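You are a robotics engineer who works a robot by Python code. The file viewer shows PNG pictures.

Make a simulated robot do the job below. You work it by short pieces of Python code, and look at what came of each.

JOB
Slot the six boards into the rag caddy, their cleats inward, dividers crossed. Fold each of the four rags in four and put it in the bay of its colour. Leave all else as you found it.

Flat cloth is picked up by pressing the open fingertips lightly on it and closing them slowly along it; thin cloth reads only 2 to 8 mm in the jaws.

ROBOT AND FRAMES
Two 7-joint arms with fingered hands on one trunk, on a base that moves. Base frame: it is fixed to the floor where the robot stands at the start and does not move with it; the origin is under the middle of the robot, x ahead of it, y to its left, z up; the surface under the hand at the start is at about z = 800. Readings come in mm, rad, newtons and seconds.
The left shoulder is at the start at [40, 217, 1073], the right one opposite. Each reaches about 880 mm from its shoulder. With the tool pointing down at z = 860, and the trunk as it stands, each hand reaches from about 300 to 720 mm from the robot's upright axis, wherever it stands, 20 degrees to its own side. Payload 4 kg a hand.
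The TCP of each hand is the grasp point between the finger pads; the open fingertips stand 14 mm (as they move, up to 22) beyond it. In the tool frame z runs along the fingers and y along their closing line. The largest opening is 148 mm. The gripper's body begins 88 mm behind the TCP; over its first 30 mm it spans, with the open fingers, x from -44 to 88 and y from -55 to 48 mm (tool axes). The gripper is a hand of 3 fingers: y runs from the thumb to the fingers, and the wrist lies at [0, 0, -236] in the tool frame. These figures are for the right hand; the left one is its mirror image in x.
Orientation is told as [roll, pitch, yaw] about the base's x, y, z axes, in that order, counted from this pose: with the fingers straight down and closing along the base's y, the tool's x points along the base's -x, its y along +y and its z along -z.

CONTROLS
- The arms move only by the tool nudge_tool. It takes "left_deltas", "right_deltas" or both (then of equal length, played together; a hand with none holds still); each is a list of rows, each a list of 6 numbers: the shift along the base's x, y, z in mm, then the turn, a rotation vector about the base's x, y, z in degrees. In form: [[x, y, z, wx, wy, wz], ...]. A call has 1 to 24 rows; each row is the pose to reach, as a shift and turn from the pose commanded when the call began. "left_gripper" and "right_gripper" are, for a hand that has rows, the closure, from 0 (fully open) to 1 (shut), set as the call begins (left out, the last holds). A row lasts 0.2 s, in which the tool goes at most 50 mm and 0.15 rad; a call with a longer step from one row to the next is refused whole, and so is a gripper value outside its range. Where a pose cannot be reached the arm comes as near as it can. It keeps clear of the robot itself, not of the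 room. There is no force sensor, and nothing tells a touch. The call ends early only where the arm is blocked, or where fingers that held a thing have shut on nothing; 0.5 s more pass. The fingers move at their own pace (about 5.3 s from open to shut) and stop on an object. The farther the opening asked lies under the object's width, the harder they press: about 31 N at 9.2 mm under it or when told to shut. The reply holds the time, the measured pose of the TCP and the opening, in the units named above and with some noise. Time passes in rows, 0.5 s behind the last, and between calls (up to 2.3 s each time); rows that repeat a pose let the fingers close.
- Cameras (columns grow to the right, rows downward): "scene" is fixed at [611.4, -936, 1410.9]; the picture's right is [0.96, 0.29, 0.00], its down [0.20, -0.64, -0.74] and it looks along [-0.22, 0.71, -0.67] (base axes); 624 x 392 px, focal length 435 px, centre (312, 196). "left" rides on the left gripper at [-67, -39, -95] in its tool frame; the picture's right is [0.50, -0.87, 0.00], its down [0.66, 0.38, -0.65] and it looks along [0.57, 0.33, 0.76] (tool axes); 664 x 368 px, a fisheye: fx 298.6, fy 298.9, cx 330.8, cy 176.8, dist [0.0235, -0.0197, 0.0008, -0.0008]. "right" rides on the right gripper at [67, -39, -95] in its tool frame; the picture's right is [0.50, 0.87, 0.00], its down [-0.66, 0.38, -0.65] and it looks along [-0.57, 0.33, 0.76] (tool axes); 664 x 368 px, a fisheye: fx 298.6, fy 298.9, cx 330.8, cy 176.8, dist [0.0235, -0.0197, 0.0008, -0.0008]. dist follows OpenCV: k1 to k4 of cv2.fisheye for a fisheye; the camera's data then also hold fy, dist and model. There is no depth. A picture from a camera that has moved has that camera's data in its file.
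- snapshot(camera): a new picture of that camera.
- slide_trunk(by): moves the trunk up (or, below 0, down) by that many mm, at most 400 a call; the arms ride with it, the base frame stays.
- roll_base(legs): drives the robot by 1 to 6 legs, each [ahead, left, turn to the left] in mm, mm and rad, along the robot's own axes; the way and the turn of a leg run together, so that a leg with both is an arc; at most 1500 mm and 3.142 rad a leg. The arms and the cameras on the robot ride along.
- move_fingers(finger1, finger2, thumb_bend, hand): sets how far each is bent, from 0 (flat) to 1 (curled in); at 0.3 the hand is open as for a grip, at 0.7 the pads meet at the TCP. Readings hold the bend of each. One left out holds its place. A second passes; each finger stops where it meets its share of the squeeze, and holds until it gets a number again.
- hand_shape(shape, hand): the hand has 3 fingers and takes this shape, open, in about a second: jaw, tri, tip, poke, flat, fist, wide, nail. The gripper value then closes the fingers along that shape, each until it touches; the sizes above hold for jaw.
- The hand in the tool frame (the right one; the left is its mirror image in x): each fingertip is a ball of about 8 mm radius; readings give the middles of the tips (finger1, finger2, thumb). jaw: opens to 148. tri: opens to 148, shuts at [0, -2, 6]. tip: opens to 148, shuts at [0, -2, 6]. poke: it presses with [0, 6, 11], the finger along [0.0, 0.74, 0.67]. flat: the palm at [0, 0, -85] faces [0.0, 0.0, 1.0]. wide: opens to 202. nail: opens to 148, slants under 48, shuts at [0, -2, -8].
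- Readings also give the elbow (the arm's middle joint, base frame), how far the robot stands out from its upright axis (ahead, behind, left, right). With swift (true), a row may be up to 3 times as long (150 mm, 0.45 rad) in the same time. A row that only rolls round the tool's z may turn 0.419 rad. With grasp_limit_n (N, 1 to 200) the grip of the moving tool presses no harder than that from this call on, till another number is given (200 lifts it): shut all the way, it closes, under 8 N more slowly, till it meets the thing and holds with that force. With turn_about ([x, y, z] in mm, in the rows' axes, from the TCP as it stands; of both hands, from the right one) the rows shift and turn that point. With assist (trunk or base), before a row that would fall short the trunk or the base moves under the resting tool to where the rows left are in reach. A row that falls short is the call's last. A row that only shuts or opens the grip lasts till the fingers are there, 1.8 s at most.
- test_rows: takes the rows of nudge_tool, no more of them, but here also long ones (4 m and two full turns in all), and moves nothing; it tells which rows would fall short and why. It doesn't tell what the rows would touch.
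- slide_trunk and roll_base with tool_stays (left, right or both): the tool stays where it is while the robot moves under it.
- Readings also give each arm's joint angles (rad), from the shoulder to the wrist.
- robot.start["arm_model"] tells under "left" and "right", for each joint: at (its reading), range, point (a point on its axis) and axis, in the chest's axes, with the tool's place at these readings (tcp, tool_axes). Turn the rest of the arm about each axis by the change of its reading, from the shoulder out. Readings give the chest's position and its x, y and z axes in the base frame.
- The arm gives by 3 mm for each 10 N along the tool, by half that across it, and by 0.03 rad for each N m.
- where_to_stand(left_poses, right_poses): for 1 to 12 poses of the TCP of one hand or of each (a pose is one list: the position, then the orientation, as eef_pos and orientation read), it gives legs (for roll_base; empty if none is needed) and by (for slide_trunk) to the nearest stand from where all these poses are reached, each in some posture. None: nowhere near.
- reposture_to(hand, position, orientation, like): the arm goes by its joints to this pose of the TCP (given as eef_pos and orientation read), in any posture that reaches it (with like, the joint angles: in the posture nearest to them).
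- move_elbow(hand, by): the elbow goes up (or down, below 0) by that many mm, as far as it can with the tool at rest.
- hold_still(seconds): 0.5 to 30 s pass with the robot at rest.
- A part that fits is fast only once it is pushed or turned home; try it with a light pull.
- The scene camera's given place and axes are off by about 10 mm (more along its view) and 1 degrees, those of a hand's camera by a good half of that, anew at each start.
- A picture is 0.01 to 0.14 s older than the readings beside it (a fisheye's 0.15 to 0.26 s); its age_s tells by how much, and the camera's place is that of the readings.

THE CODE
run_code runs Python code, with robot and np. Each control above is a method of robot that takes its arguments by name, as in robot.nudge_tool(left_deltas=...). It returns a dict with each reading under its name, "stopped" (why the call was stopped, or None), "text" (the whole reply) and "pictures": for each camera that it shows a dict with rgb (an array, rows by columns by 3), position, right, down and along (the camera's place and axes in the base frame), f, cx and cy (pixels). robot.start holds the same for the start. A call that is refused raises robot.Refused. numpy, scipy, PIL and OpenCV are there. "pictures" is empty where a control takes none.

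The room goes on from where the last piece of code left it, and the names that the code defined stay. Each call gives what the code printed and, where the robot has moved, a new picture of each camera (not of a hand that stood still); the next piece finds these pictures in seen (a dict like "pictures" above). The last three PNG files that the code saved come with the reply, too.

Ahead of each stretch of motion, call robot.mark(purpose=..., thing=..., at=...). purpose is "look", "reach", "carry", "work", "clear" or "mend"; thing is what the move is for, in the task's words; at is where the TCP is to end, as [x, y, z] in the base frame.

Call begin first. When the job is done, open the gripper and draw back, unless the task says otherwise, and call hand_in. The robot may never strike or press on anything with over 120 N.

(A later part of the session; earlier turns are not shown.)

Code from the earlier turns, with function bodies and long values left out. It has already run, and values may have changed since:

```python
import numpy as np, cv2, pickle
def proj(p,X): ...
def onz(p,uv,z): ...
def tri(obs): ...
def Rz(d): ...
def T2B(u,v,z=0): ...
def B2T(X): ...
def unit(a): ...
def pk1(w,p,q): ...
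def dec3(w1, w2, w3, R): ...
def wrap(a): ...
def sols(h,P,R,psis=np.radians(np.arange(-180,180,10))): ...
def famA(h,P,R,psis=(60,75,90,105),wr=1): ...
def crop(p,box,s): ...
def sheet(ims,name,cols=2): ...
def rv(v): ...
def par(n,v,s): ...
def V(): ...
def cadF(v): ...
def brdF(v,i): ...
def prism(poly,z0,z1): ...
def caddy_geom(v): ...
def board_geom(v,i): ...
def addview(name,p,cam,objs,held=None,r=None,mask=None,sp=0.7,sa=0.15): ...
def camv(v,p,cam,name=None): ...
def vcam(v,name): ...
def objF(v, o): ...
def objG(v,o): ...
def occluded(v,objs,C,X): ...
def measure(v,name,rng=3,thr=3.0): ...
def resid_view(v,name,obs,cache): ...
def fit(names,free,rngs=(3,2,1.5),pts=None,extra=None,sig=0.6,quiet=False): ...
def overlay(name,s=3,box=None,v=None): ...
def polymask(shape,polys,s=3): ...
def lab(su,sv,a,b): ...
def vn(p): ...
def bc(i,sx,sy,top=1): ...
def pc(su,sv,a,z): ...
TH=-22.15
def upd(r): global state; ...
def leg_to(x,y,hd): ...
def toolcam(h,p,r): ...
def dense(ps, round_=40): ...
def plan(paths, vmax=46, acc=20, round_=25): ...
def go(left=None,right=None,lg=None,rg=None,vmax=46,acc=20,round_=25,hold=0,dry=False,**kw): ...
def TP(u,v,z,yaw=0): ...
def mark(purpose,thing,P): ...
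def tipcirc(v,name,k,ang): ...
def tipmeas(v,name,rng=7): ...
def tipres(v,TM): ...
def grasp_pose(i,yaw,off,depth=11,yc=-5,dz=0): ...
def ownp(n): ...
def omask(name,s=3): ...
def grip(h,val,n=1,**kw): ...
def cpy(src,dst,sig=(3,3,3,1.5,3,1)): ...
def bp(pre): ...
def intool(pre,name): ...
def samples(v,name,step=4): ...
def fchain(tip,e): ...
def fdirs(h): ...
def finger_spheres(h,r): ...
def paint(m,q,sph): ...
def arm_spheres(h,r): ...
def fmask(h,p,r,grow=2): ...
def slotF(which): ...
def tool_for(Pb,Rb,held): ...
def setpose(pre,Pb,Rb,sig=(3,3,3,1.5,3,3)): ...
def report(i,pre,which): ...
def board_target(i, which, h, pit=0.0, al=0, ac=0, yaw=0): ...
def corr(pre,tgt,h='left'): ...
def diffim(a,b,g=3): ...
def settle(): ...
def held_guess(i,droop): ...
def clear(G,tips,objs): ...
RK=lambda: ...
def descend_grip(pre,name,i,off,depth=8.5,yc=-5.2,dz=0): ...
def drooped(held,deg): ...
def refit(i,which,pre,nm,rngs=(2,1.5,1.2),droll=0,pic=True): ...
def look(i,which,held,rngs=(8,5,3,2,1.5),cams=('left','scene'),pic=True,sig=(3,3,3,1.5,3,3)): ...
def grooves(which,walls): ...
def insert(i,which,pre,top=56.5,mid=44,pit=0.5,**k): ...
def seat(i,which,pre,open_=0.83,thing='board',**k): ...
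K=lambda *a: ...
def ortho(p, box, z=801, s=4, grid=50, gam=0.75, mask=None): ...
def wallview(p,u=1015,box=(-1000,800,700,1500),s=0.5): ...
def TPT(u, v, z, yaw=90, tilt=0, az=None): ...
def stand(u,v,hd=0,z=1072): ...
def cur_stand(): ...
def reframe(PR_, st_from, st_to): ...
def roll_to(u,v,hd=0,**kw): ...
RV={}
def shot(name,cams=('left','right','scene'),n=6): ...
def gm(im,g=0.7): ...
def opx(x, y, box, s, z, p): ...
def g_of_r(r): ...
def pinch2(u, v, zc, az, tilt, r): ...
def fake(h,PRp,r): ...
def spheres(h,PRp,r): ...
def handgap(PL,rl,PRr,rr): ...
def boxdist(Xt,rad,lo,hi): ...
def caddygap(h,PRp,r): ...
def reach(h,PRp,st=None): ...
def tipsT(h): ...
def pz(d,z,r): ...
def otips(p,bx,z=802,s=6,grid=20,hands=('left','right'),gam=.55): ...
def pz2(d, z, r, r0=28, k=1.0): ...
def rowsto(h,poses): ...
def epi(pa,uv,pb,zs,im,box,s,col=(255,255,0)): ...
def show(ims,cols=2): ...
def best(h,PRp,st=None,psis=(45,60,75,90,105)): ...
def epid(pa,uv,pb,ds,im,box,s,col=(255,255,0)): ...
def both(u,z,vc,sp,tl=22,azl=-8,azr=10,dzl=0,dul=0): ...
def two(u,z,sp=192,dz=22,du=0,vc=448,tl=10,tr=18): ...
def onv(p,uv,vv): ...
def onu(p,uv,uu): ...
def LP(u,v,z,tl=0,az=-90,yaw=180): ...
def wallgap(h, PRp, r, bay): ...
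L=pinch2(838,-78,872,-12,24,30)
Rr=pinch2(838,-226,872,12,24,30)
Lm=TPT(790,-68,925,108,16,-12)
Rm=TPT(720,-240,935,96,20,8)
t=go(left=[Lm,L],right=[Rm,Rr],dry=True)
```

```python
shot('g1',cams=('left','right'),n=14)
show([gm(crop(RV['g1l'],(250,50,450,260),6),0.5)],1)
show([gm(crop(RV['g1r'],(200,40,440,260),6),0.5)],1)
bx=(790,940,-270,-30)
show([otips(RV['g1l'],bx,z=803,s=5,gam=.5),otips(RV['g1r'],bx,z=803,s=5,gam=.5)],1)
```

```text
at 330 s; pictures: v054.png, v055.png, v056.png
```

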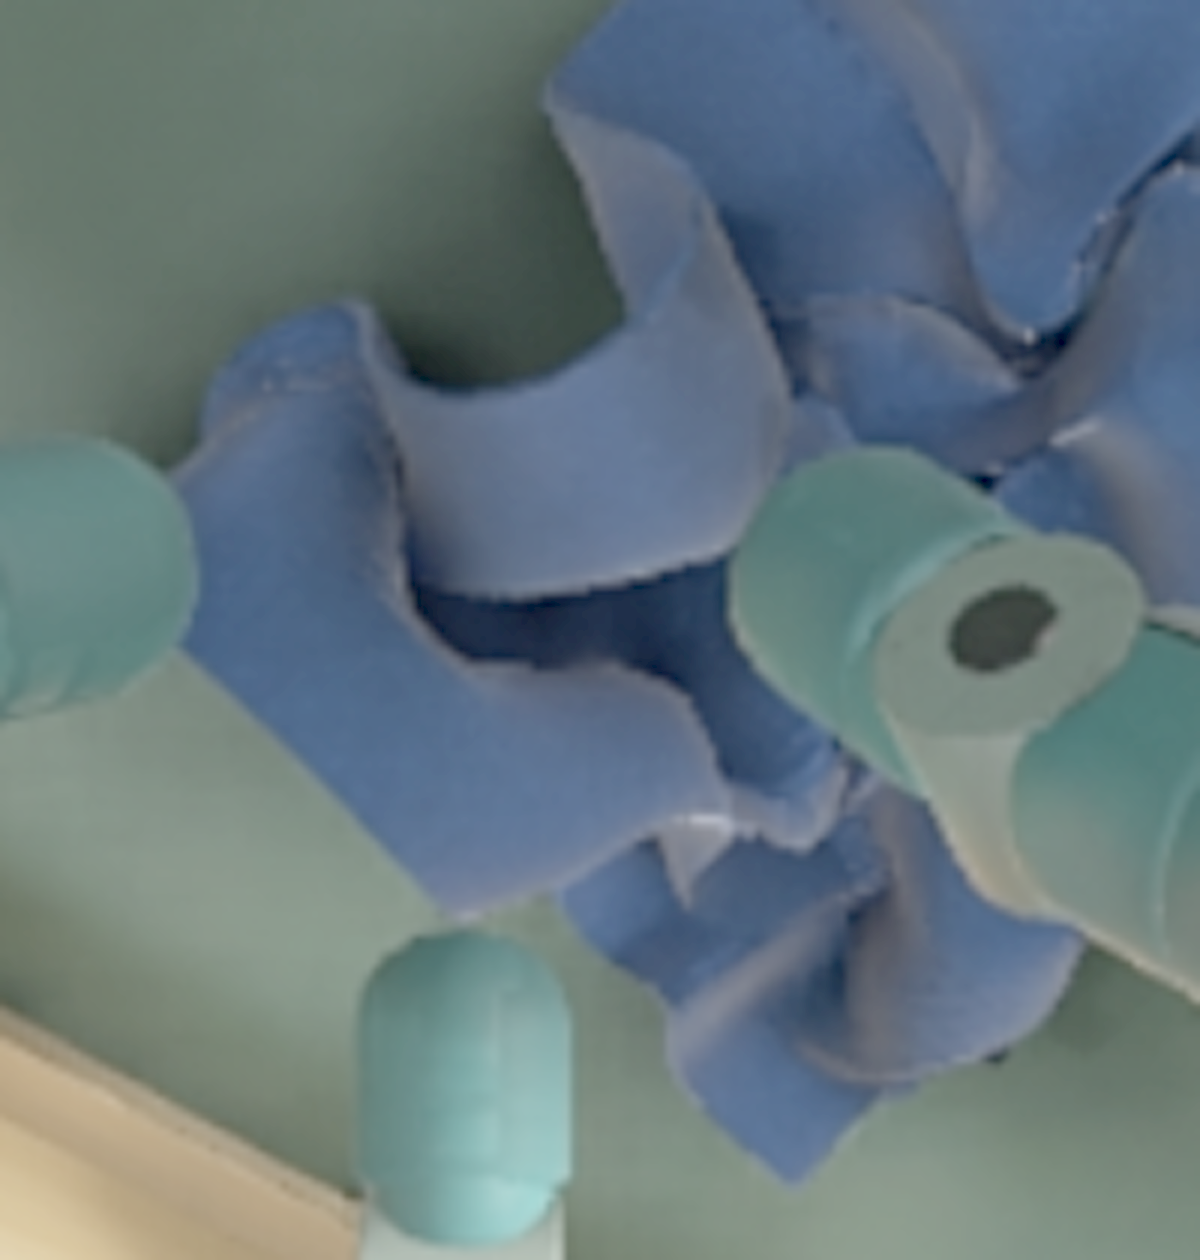

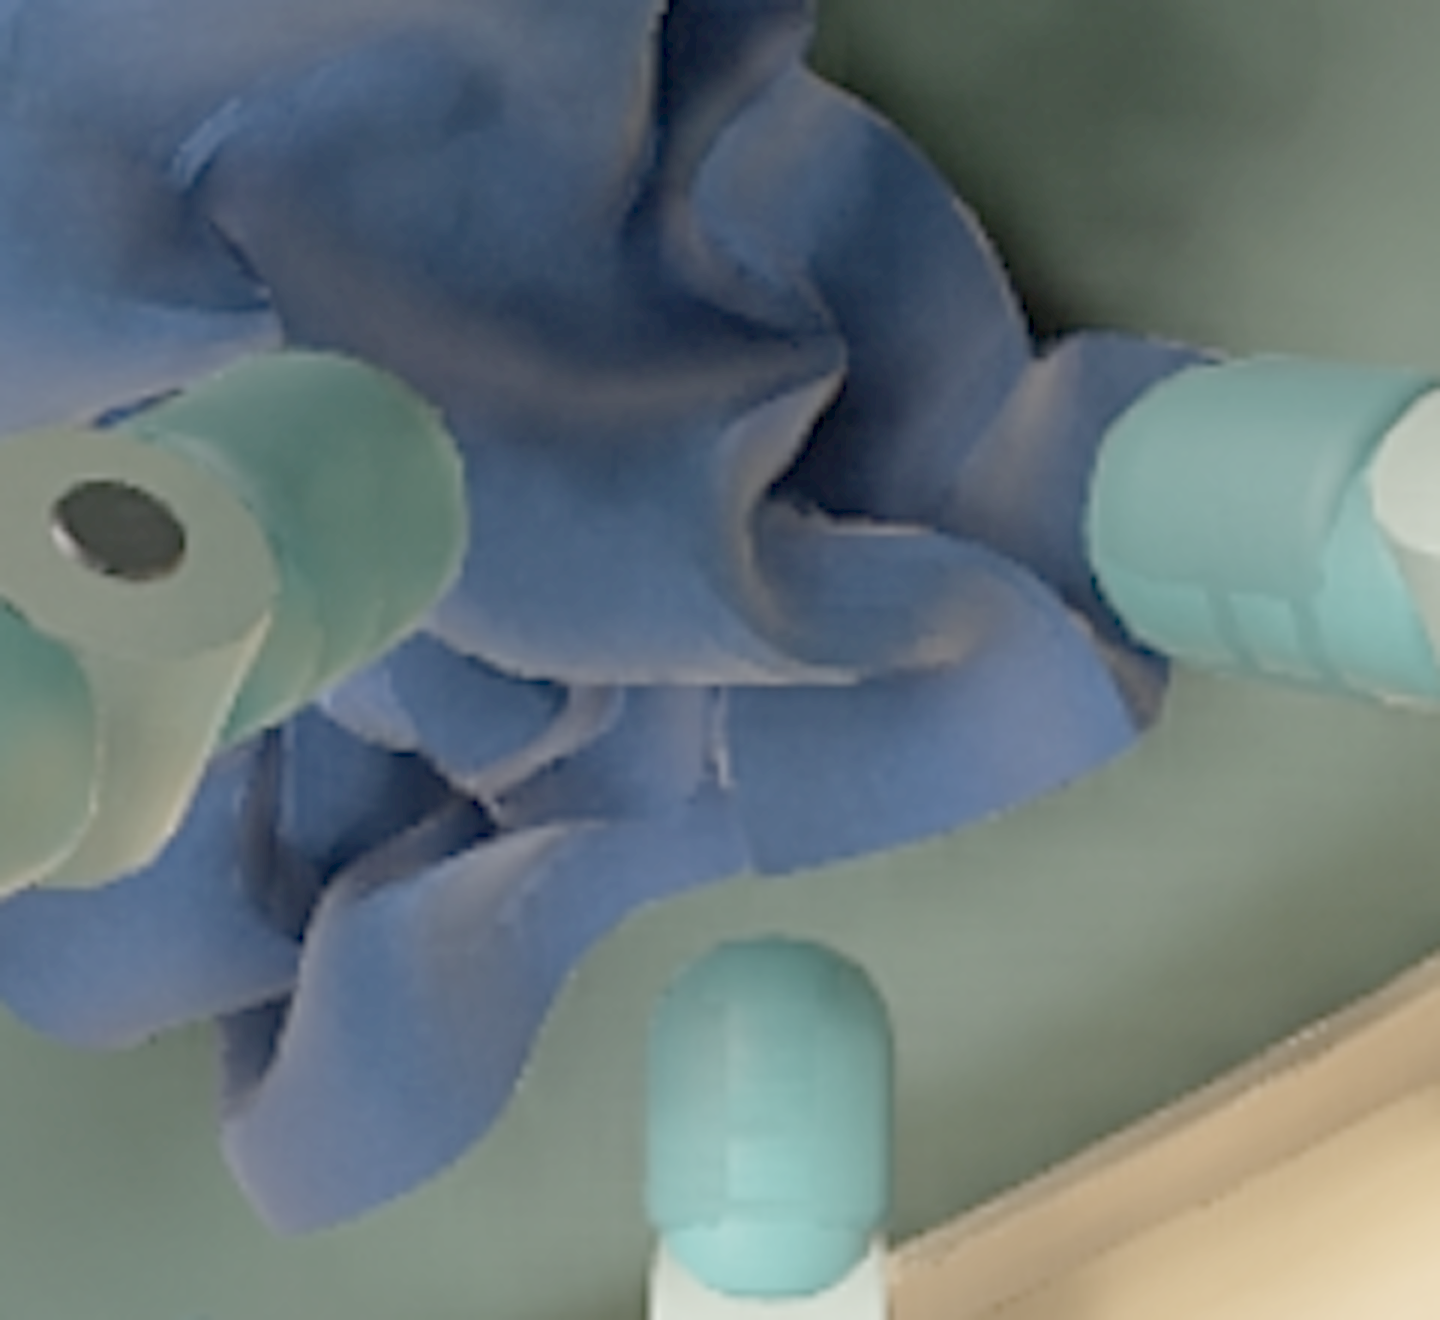

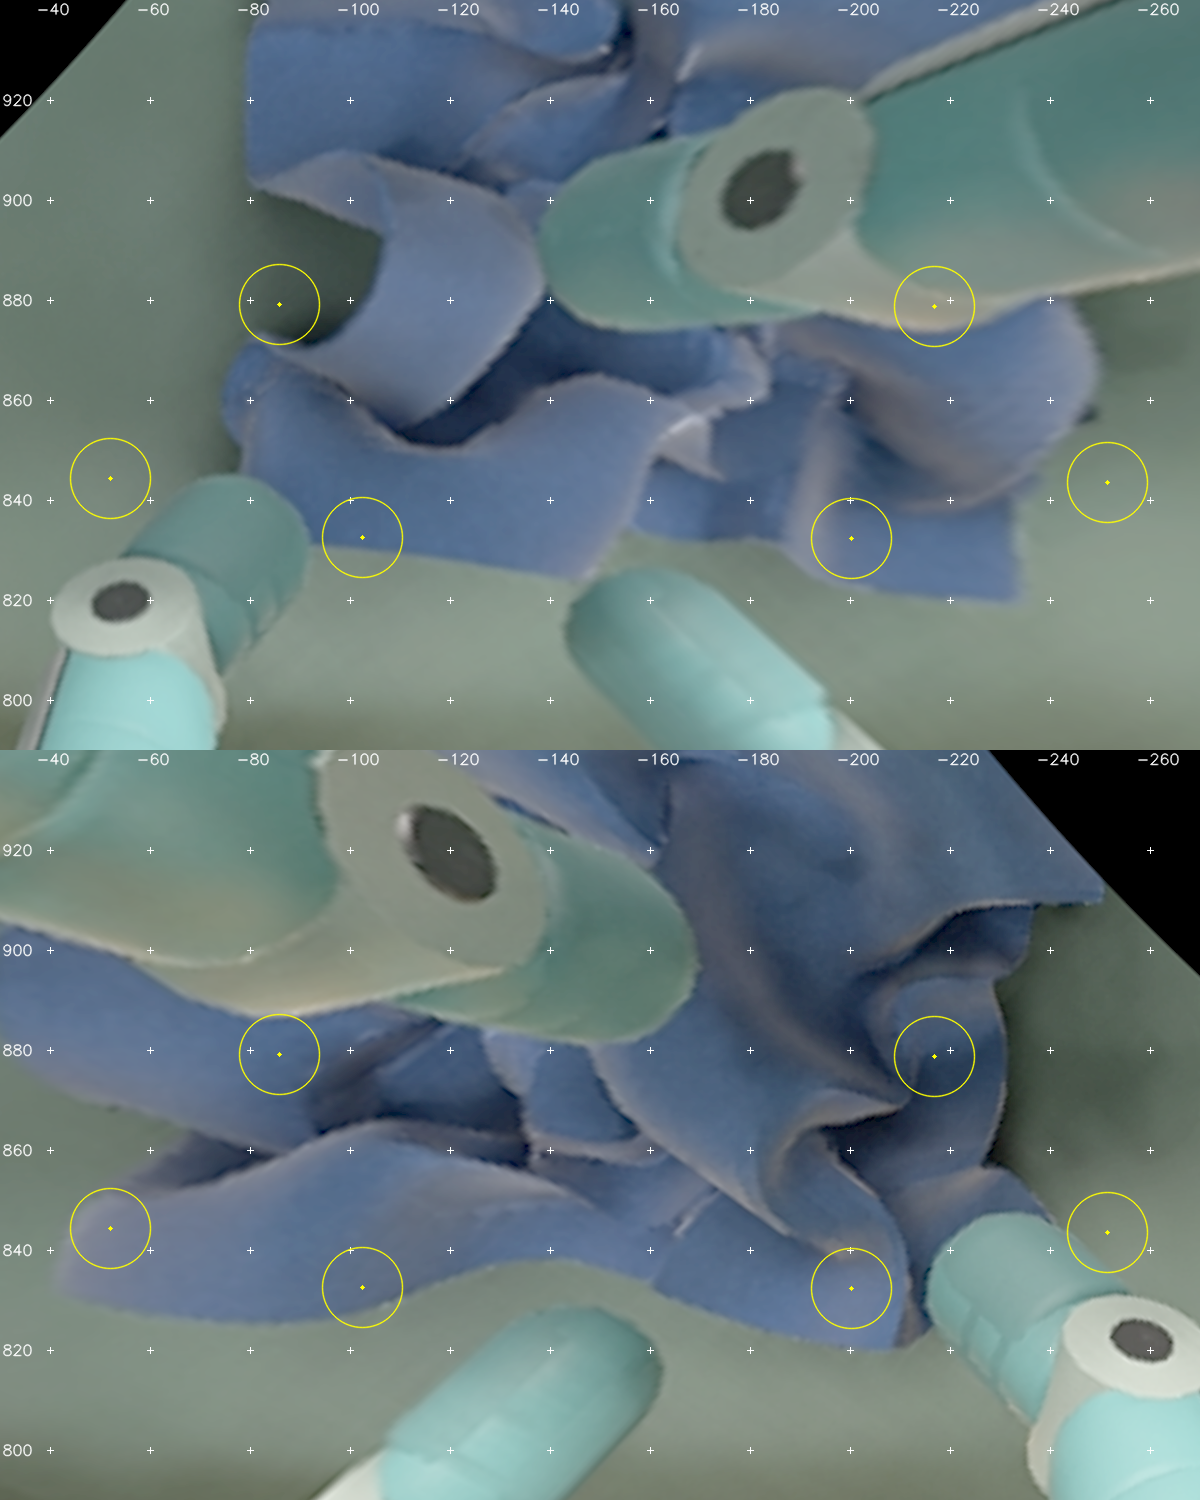

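```python
X,e=tri([(RV['g1r'],(200+295/6,40+1230/6)),(RV['b0s'],(420+450/8,240+115/8))]); print('left tip',B2T(X),e)
X,e=tri([(RV['g1l'],(250+790/6,50+1185/6)),(RV['g1r'],(200+1140/6,40+740/6)),(RV['b0s'],(420+100/8,240+545/8))]); print('Z top',B2T(X),e)
Xq=T2B(835,-80,812); ims=[]; names=[]
for k,p in RV.items():
    if k[-1]=='s': continue
    d=np.linalg.norm(Xq-p['position']); uv=proj(p,Xq[None])[0]
    if d<420 and (Xq-p['position'])@p['along']>0 and 20<uv[0]<644 and 10<uv[1]<358:
        w=int(60*300/d); M=np.array([[200/w,0,200-uv[0]*200/w],[0,200/w,200-uv[1]*200/w]])
        im=cv2.warpAffine(p['rgb'],M,(400,400),flags=cv2.INTER_CUBIC); im=gm(im,.55).copy(); cv2.putText(im,k+' '+str(B2T(p['position']).round().astype(int).tolist()),(3,15),0,0.5,(255,255,0),1); ims.append(im)
print(len(ims)); show(ims,4)
```

```text
left tip [836.4 -81.4 828.3] [2.1, 1.1]
Z top [ 823.9 -216.1  816.5] [0.9, 3.6, 1.7]
15
at 330 s; pictures: v057.png
```

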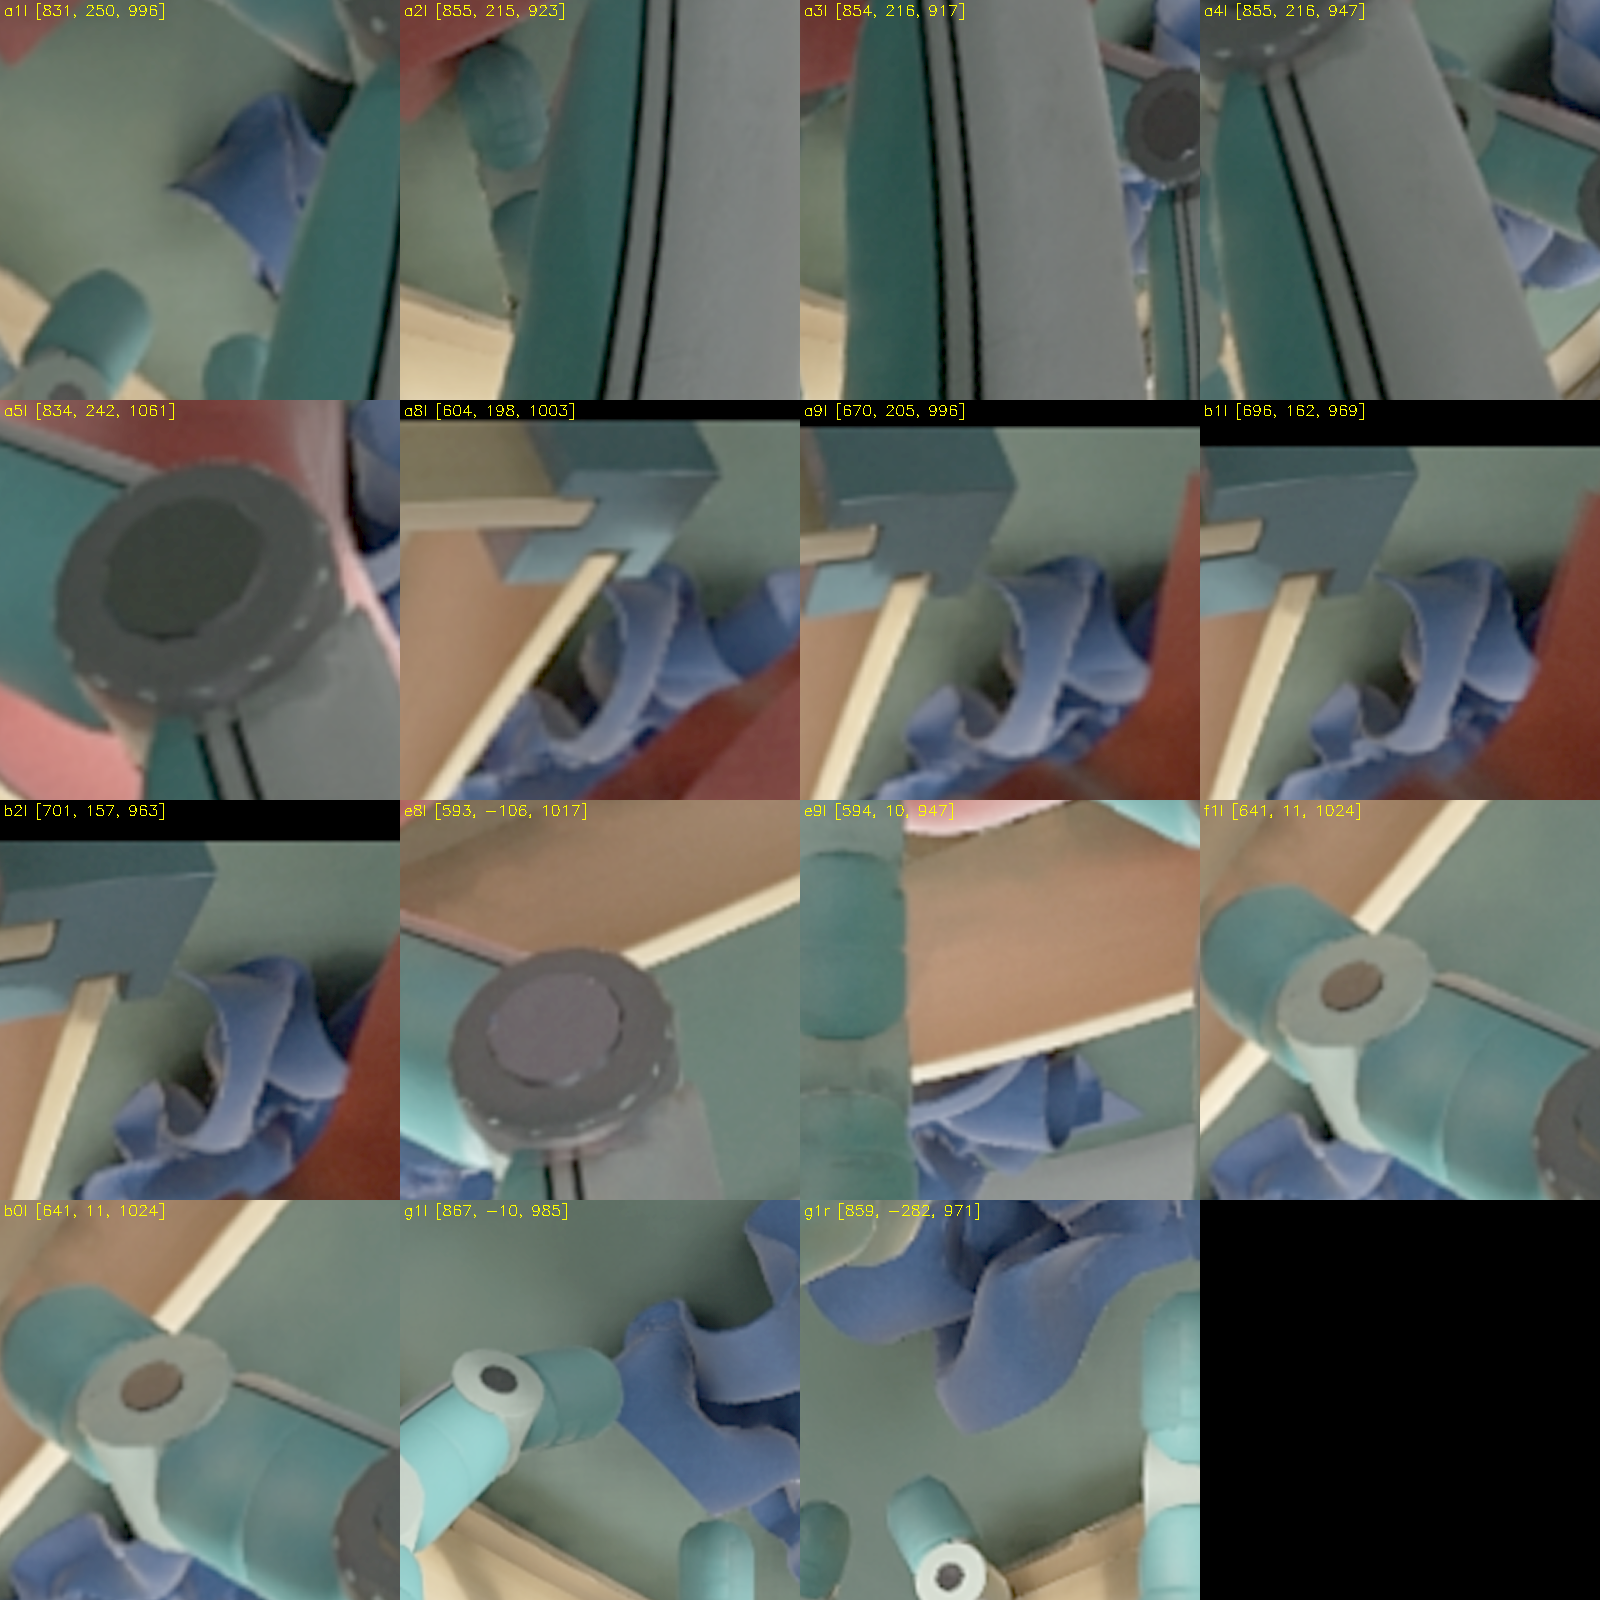

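```python
def uncrop(k,xy,Xq=Xq):
    p=RV[k]; d=np.linalg.norm(Xq-p['position']); uv=proj(p,Xq[None])[0]; w=int(60*300/d)
    return (p,(uv[0]+(xy[0]-200)*w/200,uv[1]+(xy[1]-200)*w/200))
X,e=tri([uncrop('a1l',(167,186)),uncrop('a9l',(178,178)),uncrop('b1l',(172,174))]); print('corner L',B2T(X),e)
X,e=tri([uncrop('a1l',(167,186)),uncrop('a9l',(178,178)),uncrop('b1l',(172,174)),(RV['g1r'],(200+285/6,40+1233/6)),(RV['b0s'],(420+450/8,240+112/8))]); print('corner L',B2T(X),e)
# near hem: curve in the right picture against the left picture
hemR=[(290,1233),(380,1210),(470,1155),(520,1085),(550,1000),(600,935),(660,895),(750,872),(850,860),(1000,810),(1135,740)]
hemL=np.array([(100,570),(180,650),(300,780),(445,915),(560,885),(600,945),(660,985),(670,1060),(720,1130),(790,1185)],float)/6+(250,50)
def dens(c,n=30): return np.vstack([np.linspace(c[i],c[i+1],n) for i in range(len(c)-1)])
def curve3(pa,ca,pb,cb):
    cb=dens(cb); out=[]
    for a in ca:
        r=[(sum(e),X) for X,e in (tri([(pa,a),(pb,b)]) for b in cb)]
        r=[x for x in r if 797<x[1][2]<870]
        if r:
            e,X=min(r,key=lambda x:x[0]); print(np.round(a),B2T(X),round(e,1))
hemS=np.array([(450,112),(400,160),(345,225),(335,290),(325,360),(290,400),(230,425),(160,475),(100,540)],float)/8+(420,240)
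curve3(RV['g1l'],hemL,RV['b1l'],np.array([uncrop('b1l',xy)[1] for xy in [(172,174),(205,195),(222,230),(222,280),(205,315),(185,335),(165,325)]]))
print()
curve3(RV['g1r'],np.array(hemR)/6+(200,40),RV['b1l'],np.array([uncrop('b1l',xy)[1] for xy in [(172,174),(205,195),(222,230),(222,280),(205,315),(185,335),(165,325)]]))
```

```text
corner L [830.6 -80.3 801.8] [0.7, 1.2, 0.9]
corner L [829.2 -65.2 812. ] [2.0, 4.9, 7.3, 7.4, 3.9]
[267. 145.] [834.7 -75.7 813.2] 0.0
[280. 158.] [836.2 -81.1 829.5] 0.1
[300. 180.] [834.7 -95.8 838.1] 0.2
[324. 202.] [ 831.3 -123.7  830.8] 3.0
[343. 198.] [ 839.6 -140.3  822. ] 1.3
[350. 208.] [ 839.3 -147.2  821.7] 9.9
[360. 214.] [ 841.4 -156.3  820.4] 16.5
[362. 227.] [ 838.7 -153.3  827.9] 26.8
[370. 238.] [ 837.8 -159.5  829.3] 37.5
[382. 248.] [ 840.1 -161.8  835.6] 47.1

[248. 246.] [834.  -73.6 823.7] 0.0
[263. 242.] [826.3 -72.3 808.2] 0.0
[278. 232.] [ 830.1 -120.9  830.3] 0.3
[287. 221.] [ 833.5 -130.3  825.7] 2.4
[292. 207.] [ 838.3 -139.3  821.3] 1.4
[300. 196.] [ 841.1 -147.6  817.2] 3.7
[310. 189.] [ 842.  -154.4  813.9] 8.5
[325. 185.] [ 841.1 -161.7  810.7] 17.6
[342. 183.] [ 839.3 -169.   808. ] 28.4
[367. 175.] [ 838.8 -182.4  803.4] 42.4
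[389. 163.] [ 840.  -196.   798.8] 53.4
at 330 s; pictures: none, as the robot has not moved
```

```python
X,e=tri([(RV['b0l'],(340+178/7,180+475/7)),(RV['b0s'],(420+118/8,240+723/8))]); print('corner R',B2T(X),e)
X,e=tri([(RV['g1l'],(250+1003/6,50+1058/6)),(RV['b0s'],(420+118/8,240+723/8))]); print('corner R',B2T(X),e)
X,e=tri([(RV['g1r'],(200+1110/6,40+332/6)),(RV['b0s'],(420+228/8,240+665/8))]); print('right edge crest',B2T(X),e)
def tips_at(h,PRp,r):
    P,R=PRp; s=np.sqrt(3)/2; t=np.array([[s*r,r/2,6],[-s*r,r/2,6],[0,-r,6]]); 
    if h=='left': t[:,0]*=-1
    return B2T(t@R.T+P)
def fw(h,PRp,r):
    a,ra=spheres(h,PRp,r); return round(boxdist(a@Rz(TH),ra,(758,-386,790),(772,38,862)),1)
for P in [TPT(830,-80,858,90,24,-12),TPT(831,-80,842,90,24,-12),TPT(832,-80,828,90,24,-12),TPT(851,-74,821.5,90,24,-12)]:
    print(tips_at('left',P,28).round(1).tolist(),fw('left',P,28),round(caddygap('left',P,28),1),round(reach('left',P)))
for P in [TPT(847,-243,840,102,24,12),TPT(847,-243,823,102,24,12),TPT(849,-230,820,102,24,12)]:
    print(tips_at('right',P,27).round(1).tolist(),fw('right',P,27),round(caddygap('right',P,27),1),round(reach('right',P)))
# where the far wall's outer face is
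bx=(740,860,-270,-30)
show([ortho(RV['g1l'],bx,z=861,s=5,grid=20,gam=.7),ortho(RV['g1r'],bx,z=861,s=5,grid=20,gam=.7)],1)
```

```text
corner R [ 854.  -238.4  807.6] [8.5, 7.4]
corner R [ 851.5 -245.7  806.9] [6.4, 4.3]
right edge crest [ 857.2 -243.9  839.4] [5.1, 1.7]
[[820.0, -56.6, 844.9], [819.1, -104.9, 849.0], [858.1, -80.0, 863.7]] 16.4 10.5 614
[[821.0, -56.6, 828.9], [820.1, -104.9, 833.0], [859.1, -80.0, 847.7]] 7.4 -0.6 615
[[822.0, -56.6, 814.9], [821.1, -104.9, 819.0], [860.1, -80.0, 833.7]] 5.6 -3.4 616
[[841.0, -50.6, 808.4], [840.1, -98.9, 812.5], [879.1, -74.0, 827.2]] 24.5 15.6 634
[[842.2, -267.9, 829.0], [832.5, -222.2, 829.0], [873.5, -237.4, 845.5]] 14.2 5.9 627
[[842.2, -267.9, 812.0], [832.5, -222.2, 812.0], [873.5, -237.4, 828.5]] 12.9 3.9 627
[[844.2, -254.9, 809.0], [834.5, -209.2, 809.0], [875.5, -224.4, 825.5]] 14.9 5.9 632
at 330 s; pictures: v058.png
```

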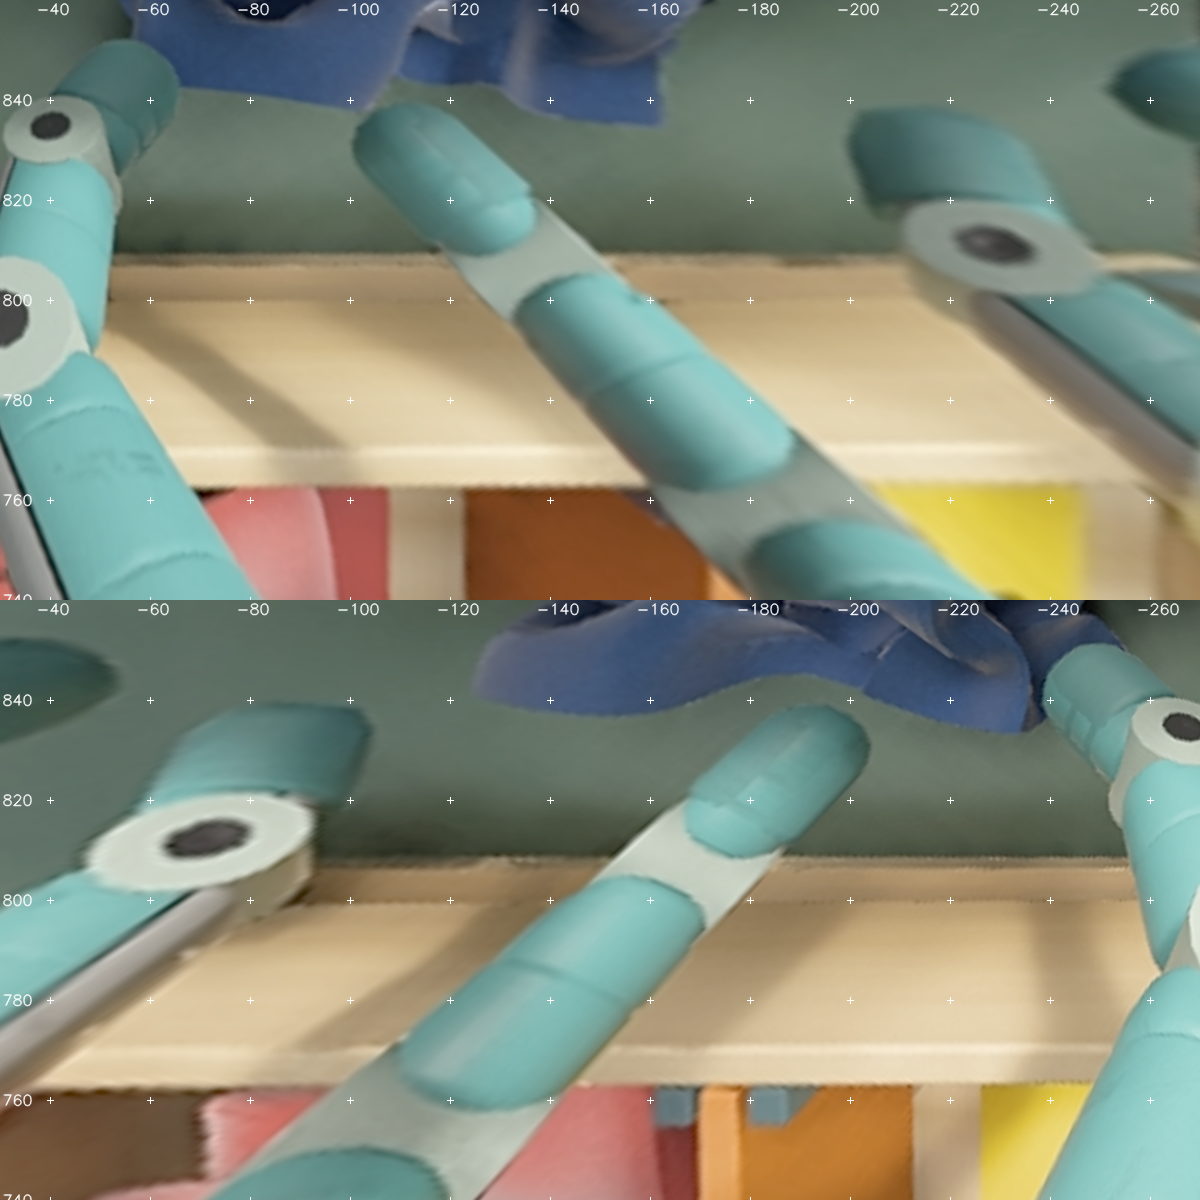

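```python
go(left=[TPT(832,-73,860,90,24,-12),TPT(833,-72,830,90,24,-12)],right=[TPT(848,-236,862,102,24,12),TPT(847,-241,836,102,24,12)],lg=g_of_r(28),rg=g_of_r(27),vmax=22,acc=12,round_=10)
settle(); shot('g2',n=8)
print(tipsT('left'),tipsT('right'))
show([gm(crop(RV['g2l'],(200,40,480,280),4),0.5),gm(crop(RV['g2r'],(200,40,480,280),4),0.5)],1)
show([gm(crop(RV['g2s'],(400,220,570,392),6),0.6)],1)
```

```text
left rows 6 T [832.2 -72.2 829.8] err [-0.8  0.2 -0.2] [0.07, 0.2, -0.05] gap 41.0 q [1.55, 0.18, -1.61, 0.85, -2.14, 1.36, 0.33]
right rows 6 T [ 847.3 -241.5  836. ] err [ 0.1 -0.5  0. ] [0.13, 0.09, 0.14] gap 38.6 q [1.6, 0.13, -1.75, 0.71, -1.94, 1.28, 0.06]
[[822.3 -48.6 815.9]
 [821.6 -96.5 821.4]
 [860.7 -72.1 835.4]] [[ 843.1 -266.   826.2]
 [ 832.  -220.7  825.9]
 [ 873.9 -235.8  841.5]]
scaled 0.99
at 332 s; pictures: scene, right, left, v059.png, v060.png
```

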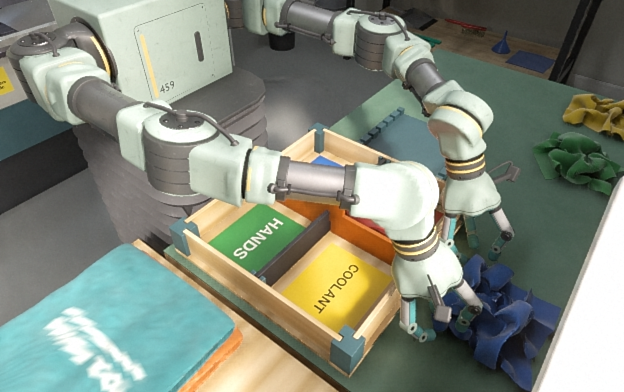

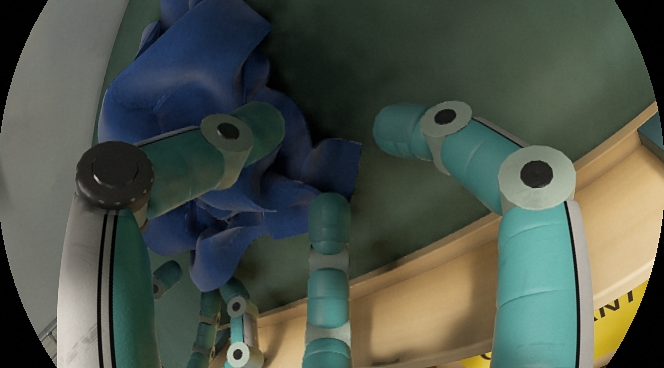

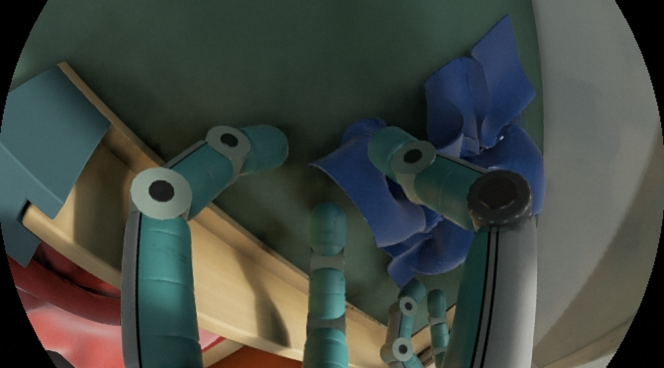

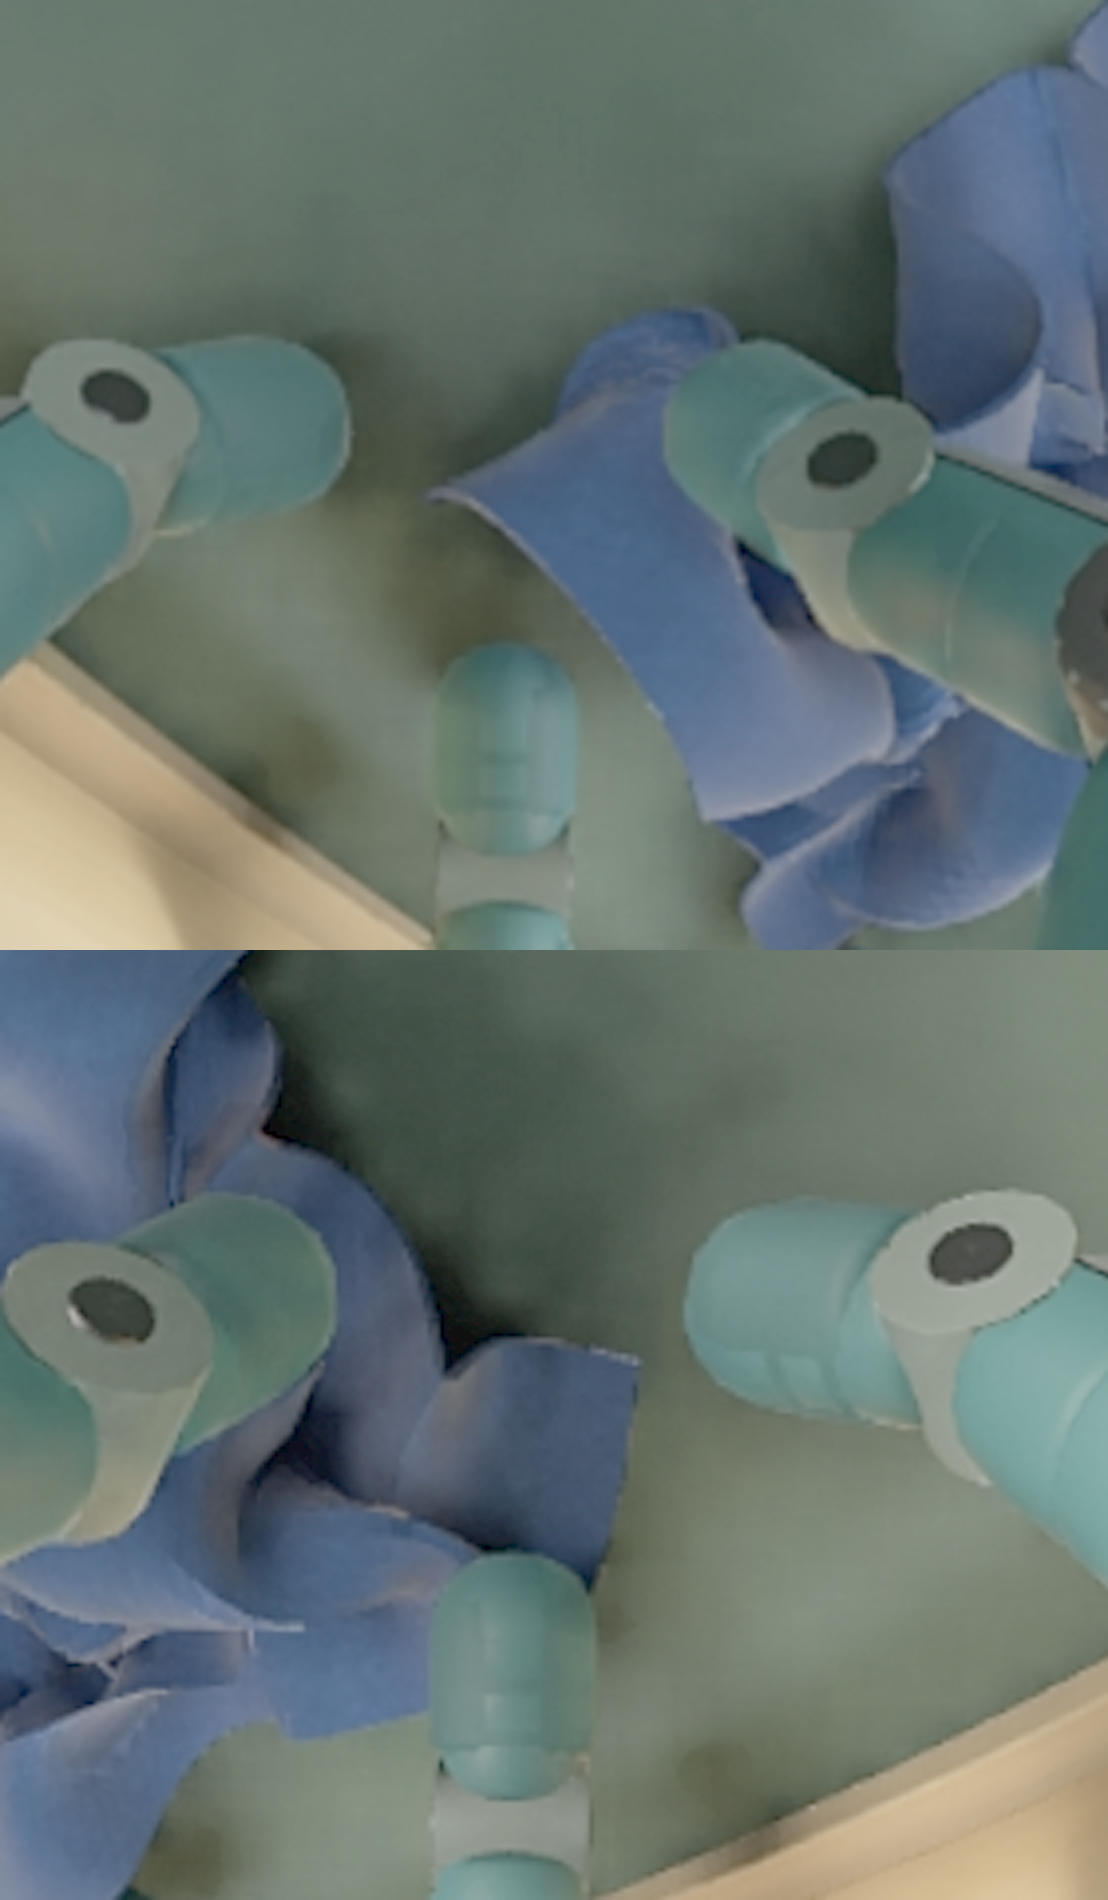

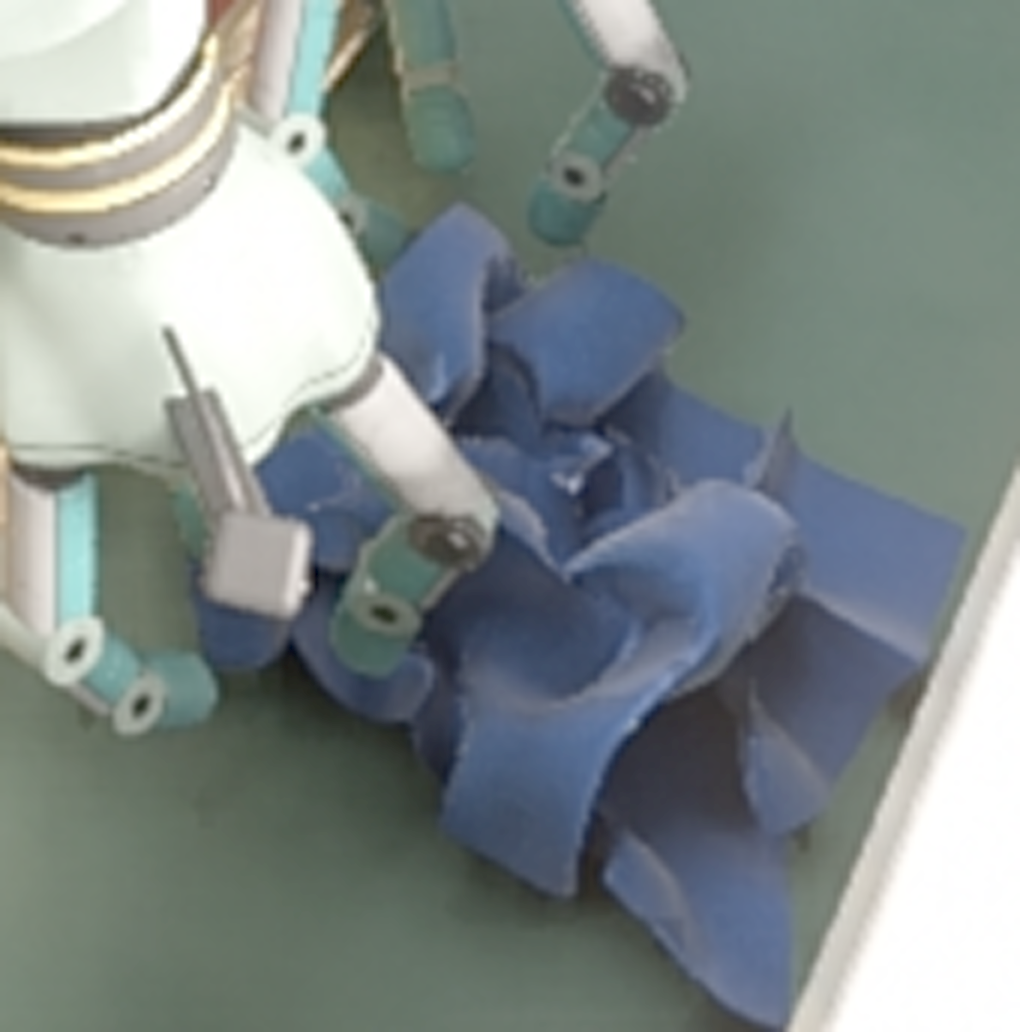

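```python
k=0.99*4
cl=(200+428/k,40+495/k); cr=(200+640/k,40+(1360-950)/k)
print(B2T(onz(RV['g2l'],np.array([cl]),802)),B2T(onz(RV['g2r'],np.array([cr]),803)))
X,e=tri([(RV['g2l'],cl),uncrop('a1l',(167,186)),uncrop('a9l',(178,178)),uncrop('b1l',(172,174))]); print('corner L',B2T(X),e)
X,e=tri([(RV['g2r'],cr),(RV['b0s'],(420+118/8,240+723/8)),(RV['b0l'],(340+178/7,180+475/7))]); print('corner R',B2T(X),e)
X,e=tri([(RV['g2r'],cr),(RV['b0s'],(420+118/8,240+723/8))]); print('corner R',B2T(X),e)
X,e=tri([(RV['g2r'],(200+510/k,40+(1336-950)/k)),(RV['g1r'],(200+1110/6,40+332/6)),(RV['b0s'],(420+195/8,240+720/8))]); print('crest R',B2T(X),e)
show([otips(RV['g2l'],(800,910,-140,-30),z=803,s=7,gam=.5),otips(RV['g2r'],(800,910,-285,-175),z=803,s=7,gam=.5)],2)
```

```text
[[830.  -77.7 802. ]] [[ 843.9 -242.7  803. ]]
corner L [829.9 -78.2 802.8] [1.8, 0.7, 1.3, 1.2]
corner R [ 850.7 -240.4  807.5] [17.4, 4.9, 11.4]
corner R [ 844.2 -242.1  801.7] [1.0, 0.3]
crest R [ 855.3 -233.9  804.8] [1.7, 2.5, 0.8]
at 332 s; pictures: v061.png
```

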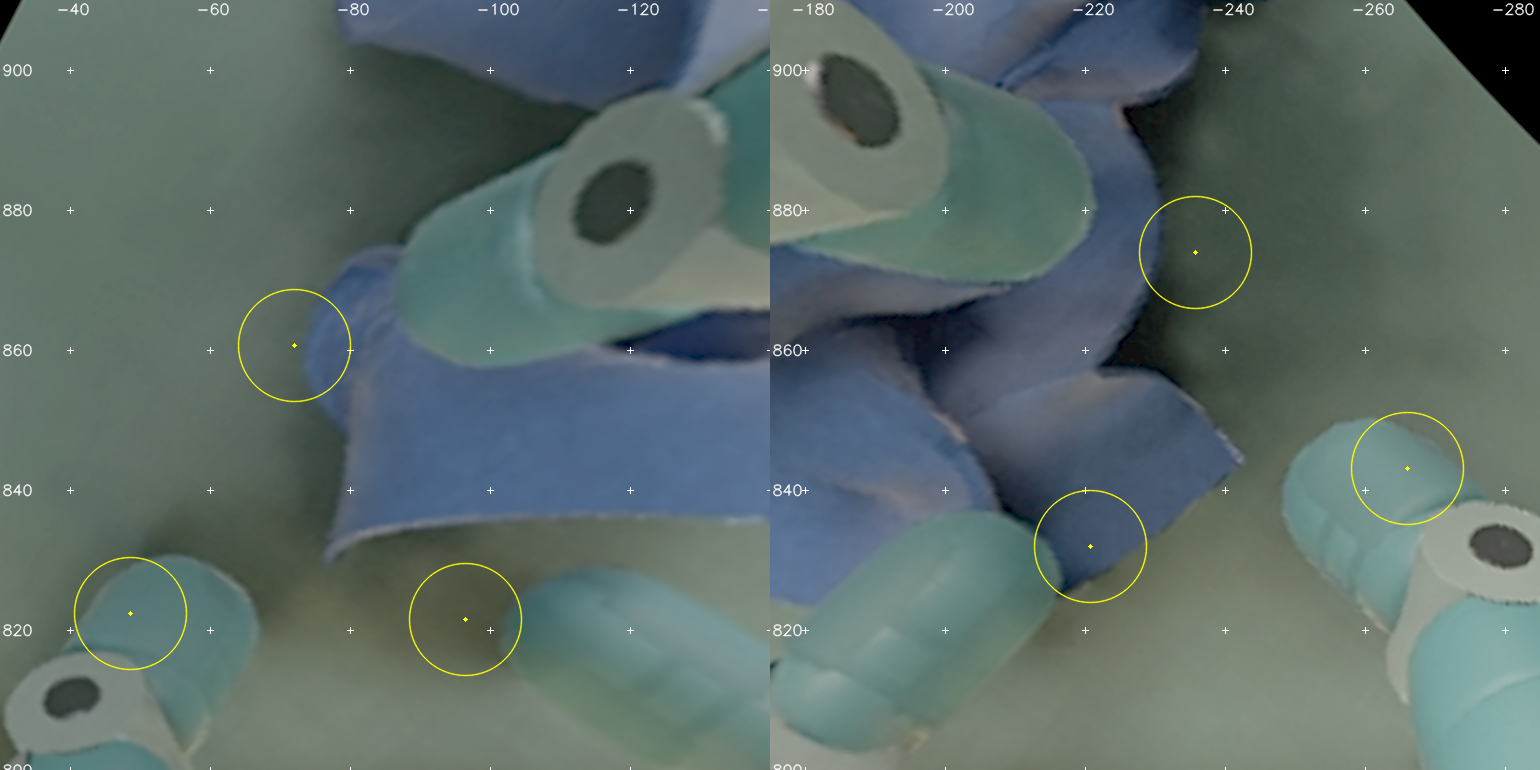

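```python
go(left=[TPT(838,-72,824,90,24,-12),TPT(850,-73,822.3,90,24,-12)],right=[TPT(847,-240,823,102,24,12),TPT(848,-227,822,102,24,12),TPT(848,-226,818.8,102,24,12)],vmax=9,acc=6,round_=3)
settle(); shot('g3',n=8)
print(tipsT('left'),tipsT('right'))
show([gm(crop(RV['g3l'],(200,60,480,280),4),0.5),gm(crop(RV['g3r'],(200,60,480,280),4),0.5)],1)
```

```text
Traceback (most recent call last):
  File "code148", line 1, in <module>
    go(left=[TPT(838,-72,824,90,24,-12),TPT(850,-73,822.3,90,24,-12)],right=[TPT(847,-240,823,102,24,12),TPT(848,-227,822,102,24,12),TPT(848,-226,818.8,102,24,12)],vmax=9,acc=6,round_=3)
    ~~^^^^^^^^^^^^^^^^^^^^^^^^^^^^^^^^^^^^^^^^^^^^^^^^^^^^^^^^^^^^^^^^^^^^^^^^^^^^^^^^^^^^^^^^^^^^^^^^^^^^^^^^^^^^^^^^^^^^^^^^^^^^^^^^^^^^^^^^^^^^^^^^^^^^^^^^^^^^^^^^^^^^^^^^^^^^^^^^^^^^
  File "code17", line 28, in go
    pl=plan(paths,vmax,acc,round_)
  File "code17", line 11, in plan
    seg=np.max([d[2] for d in D.values()],axis=0); s=np.r_[0,np.cumsum(seg)]; Ltot=s[-1]
ValueError: setting an array element with a sequence. The requested array has an inhomogeneous shape after 1 dimensions. The detected shape was (2,) + inhomogeneous part.
at 332 s; pictures: none, as the robot has not moved
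```

```python
go(left=[TPT(838,-72,824,90,24,-12),TPT(848,-73,822.5,90,24,-12),TPT(850,-73,822.3,90,24,-12)],right=[TPT(847,-240,823,102,24,12),TPT(848,-227,822,102,24,12),TPT(848,-226,818.8,102,24,12)],vmax=9,acc=6,round_=3)
settle(); shot('g3',n=8)
print(tipsT('left'),tipsT('right'))
show([gm(crop(RV['g3l'],(200,60,480,280),4),0.5),gm(crop(RV['g3r'],(200,60,480,280),4),0.5)],1)
```

```text
left rows 4 T [849.5 -73.5 822.2] err [-0.6 -0.3 -0.1] [0.12, 0.18, -0.05] gap 41.0 q [1.53, 0.09, -1.59, 0.64, -2.1, 1.33, 0.2]
right rows 4 T [ 847.6 -226.1  820.6] err [-0.4  0.   1.8] [-0.28, 0.04, -0.32] gap 37.4 q [1.57, 0.08, -1.76, 0.65, -1.95, 1.26, 0.08]
[[839.8 -50.3 808.2]
 [839.1 -98.2 813.7]
 [878.2 -73.7 827.7]] [[ 843.6 -250.6  810.7]
 [ 835.2 -207.1  811.1]
 [ 874.5 -220.5  825.9]]
at 334 s; pictures: scene, right, left, v062.png
```

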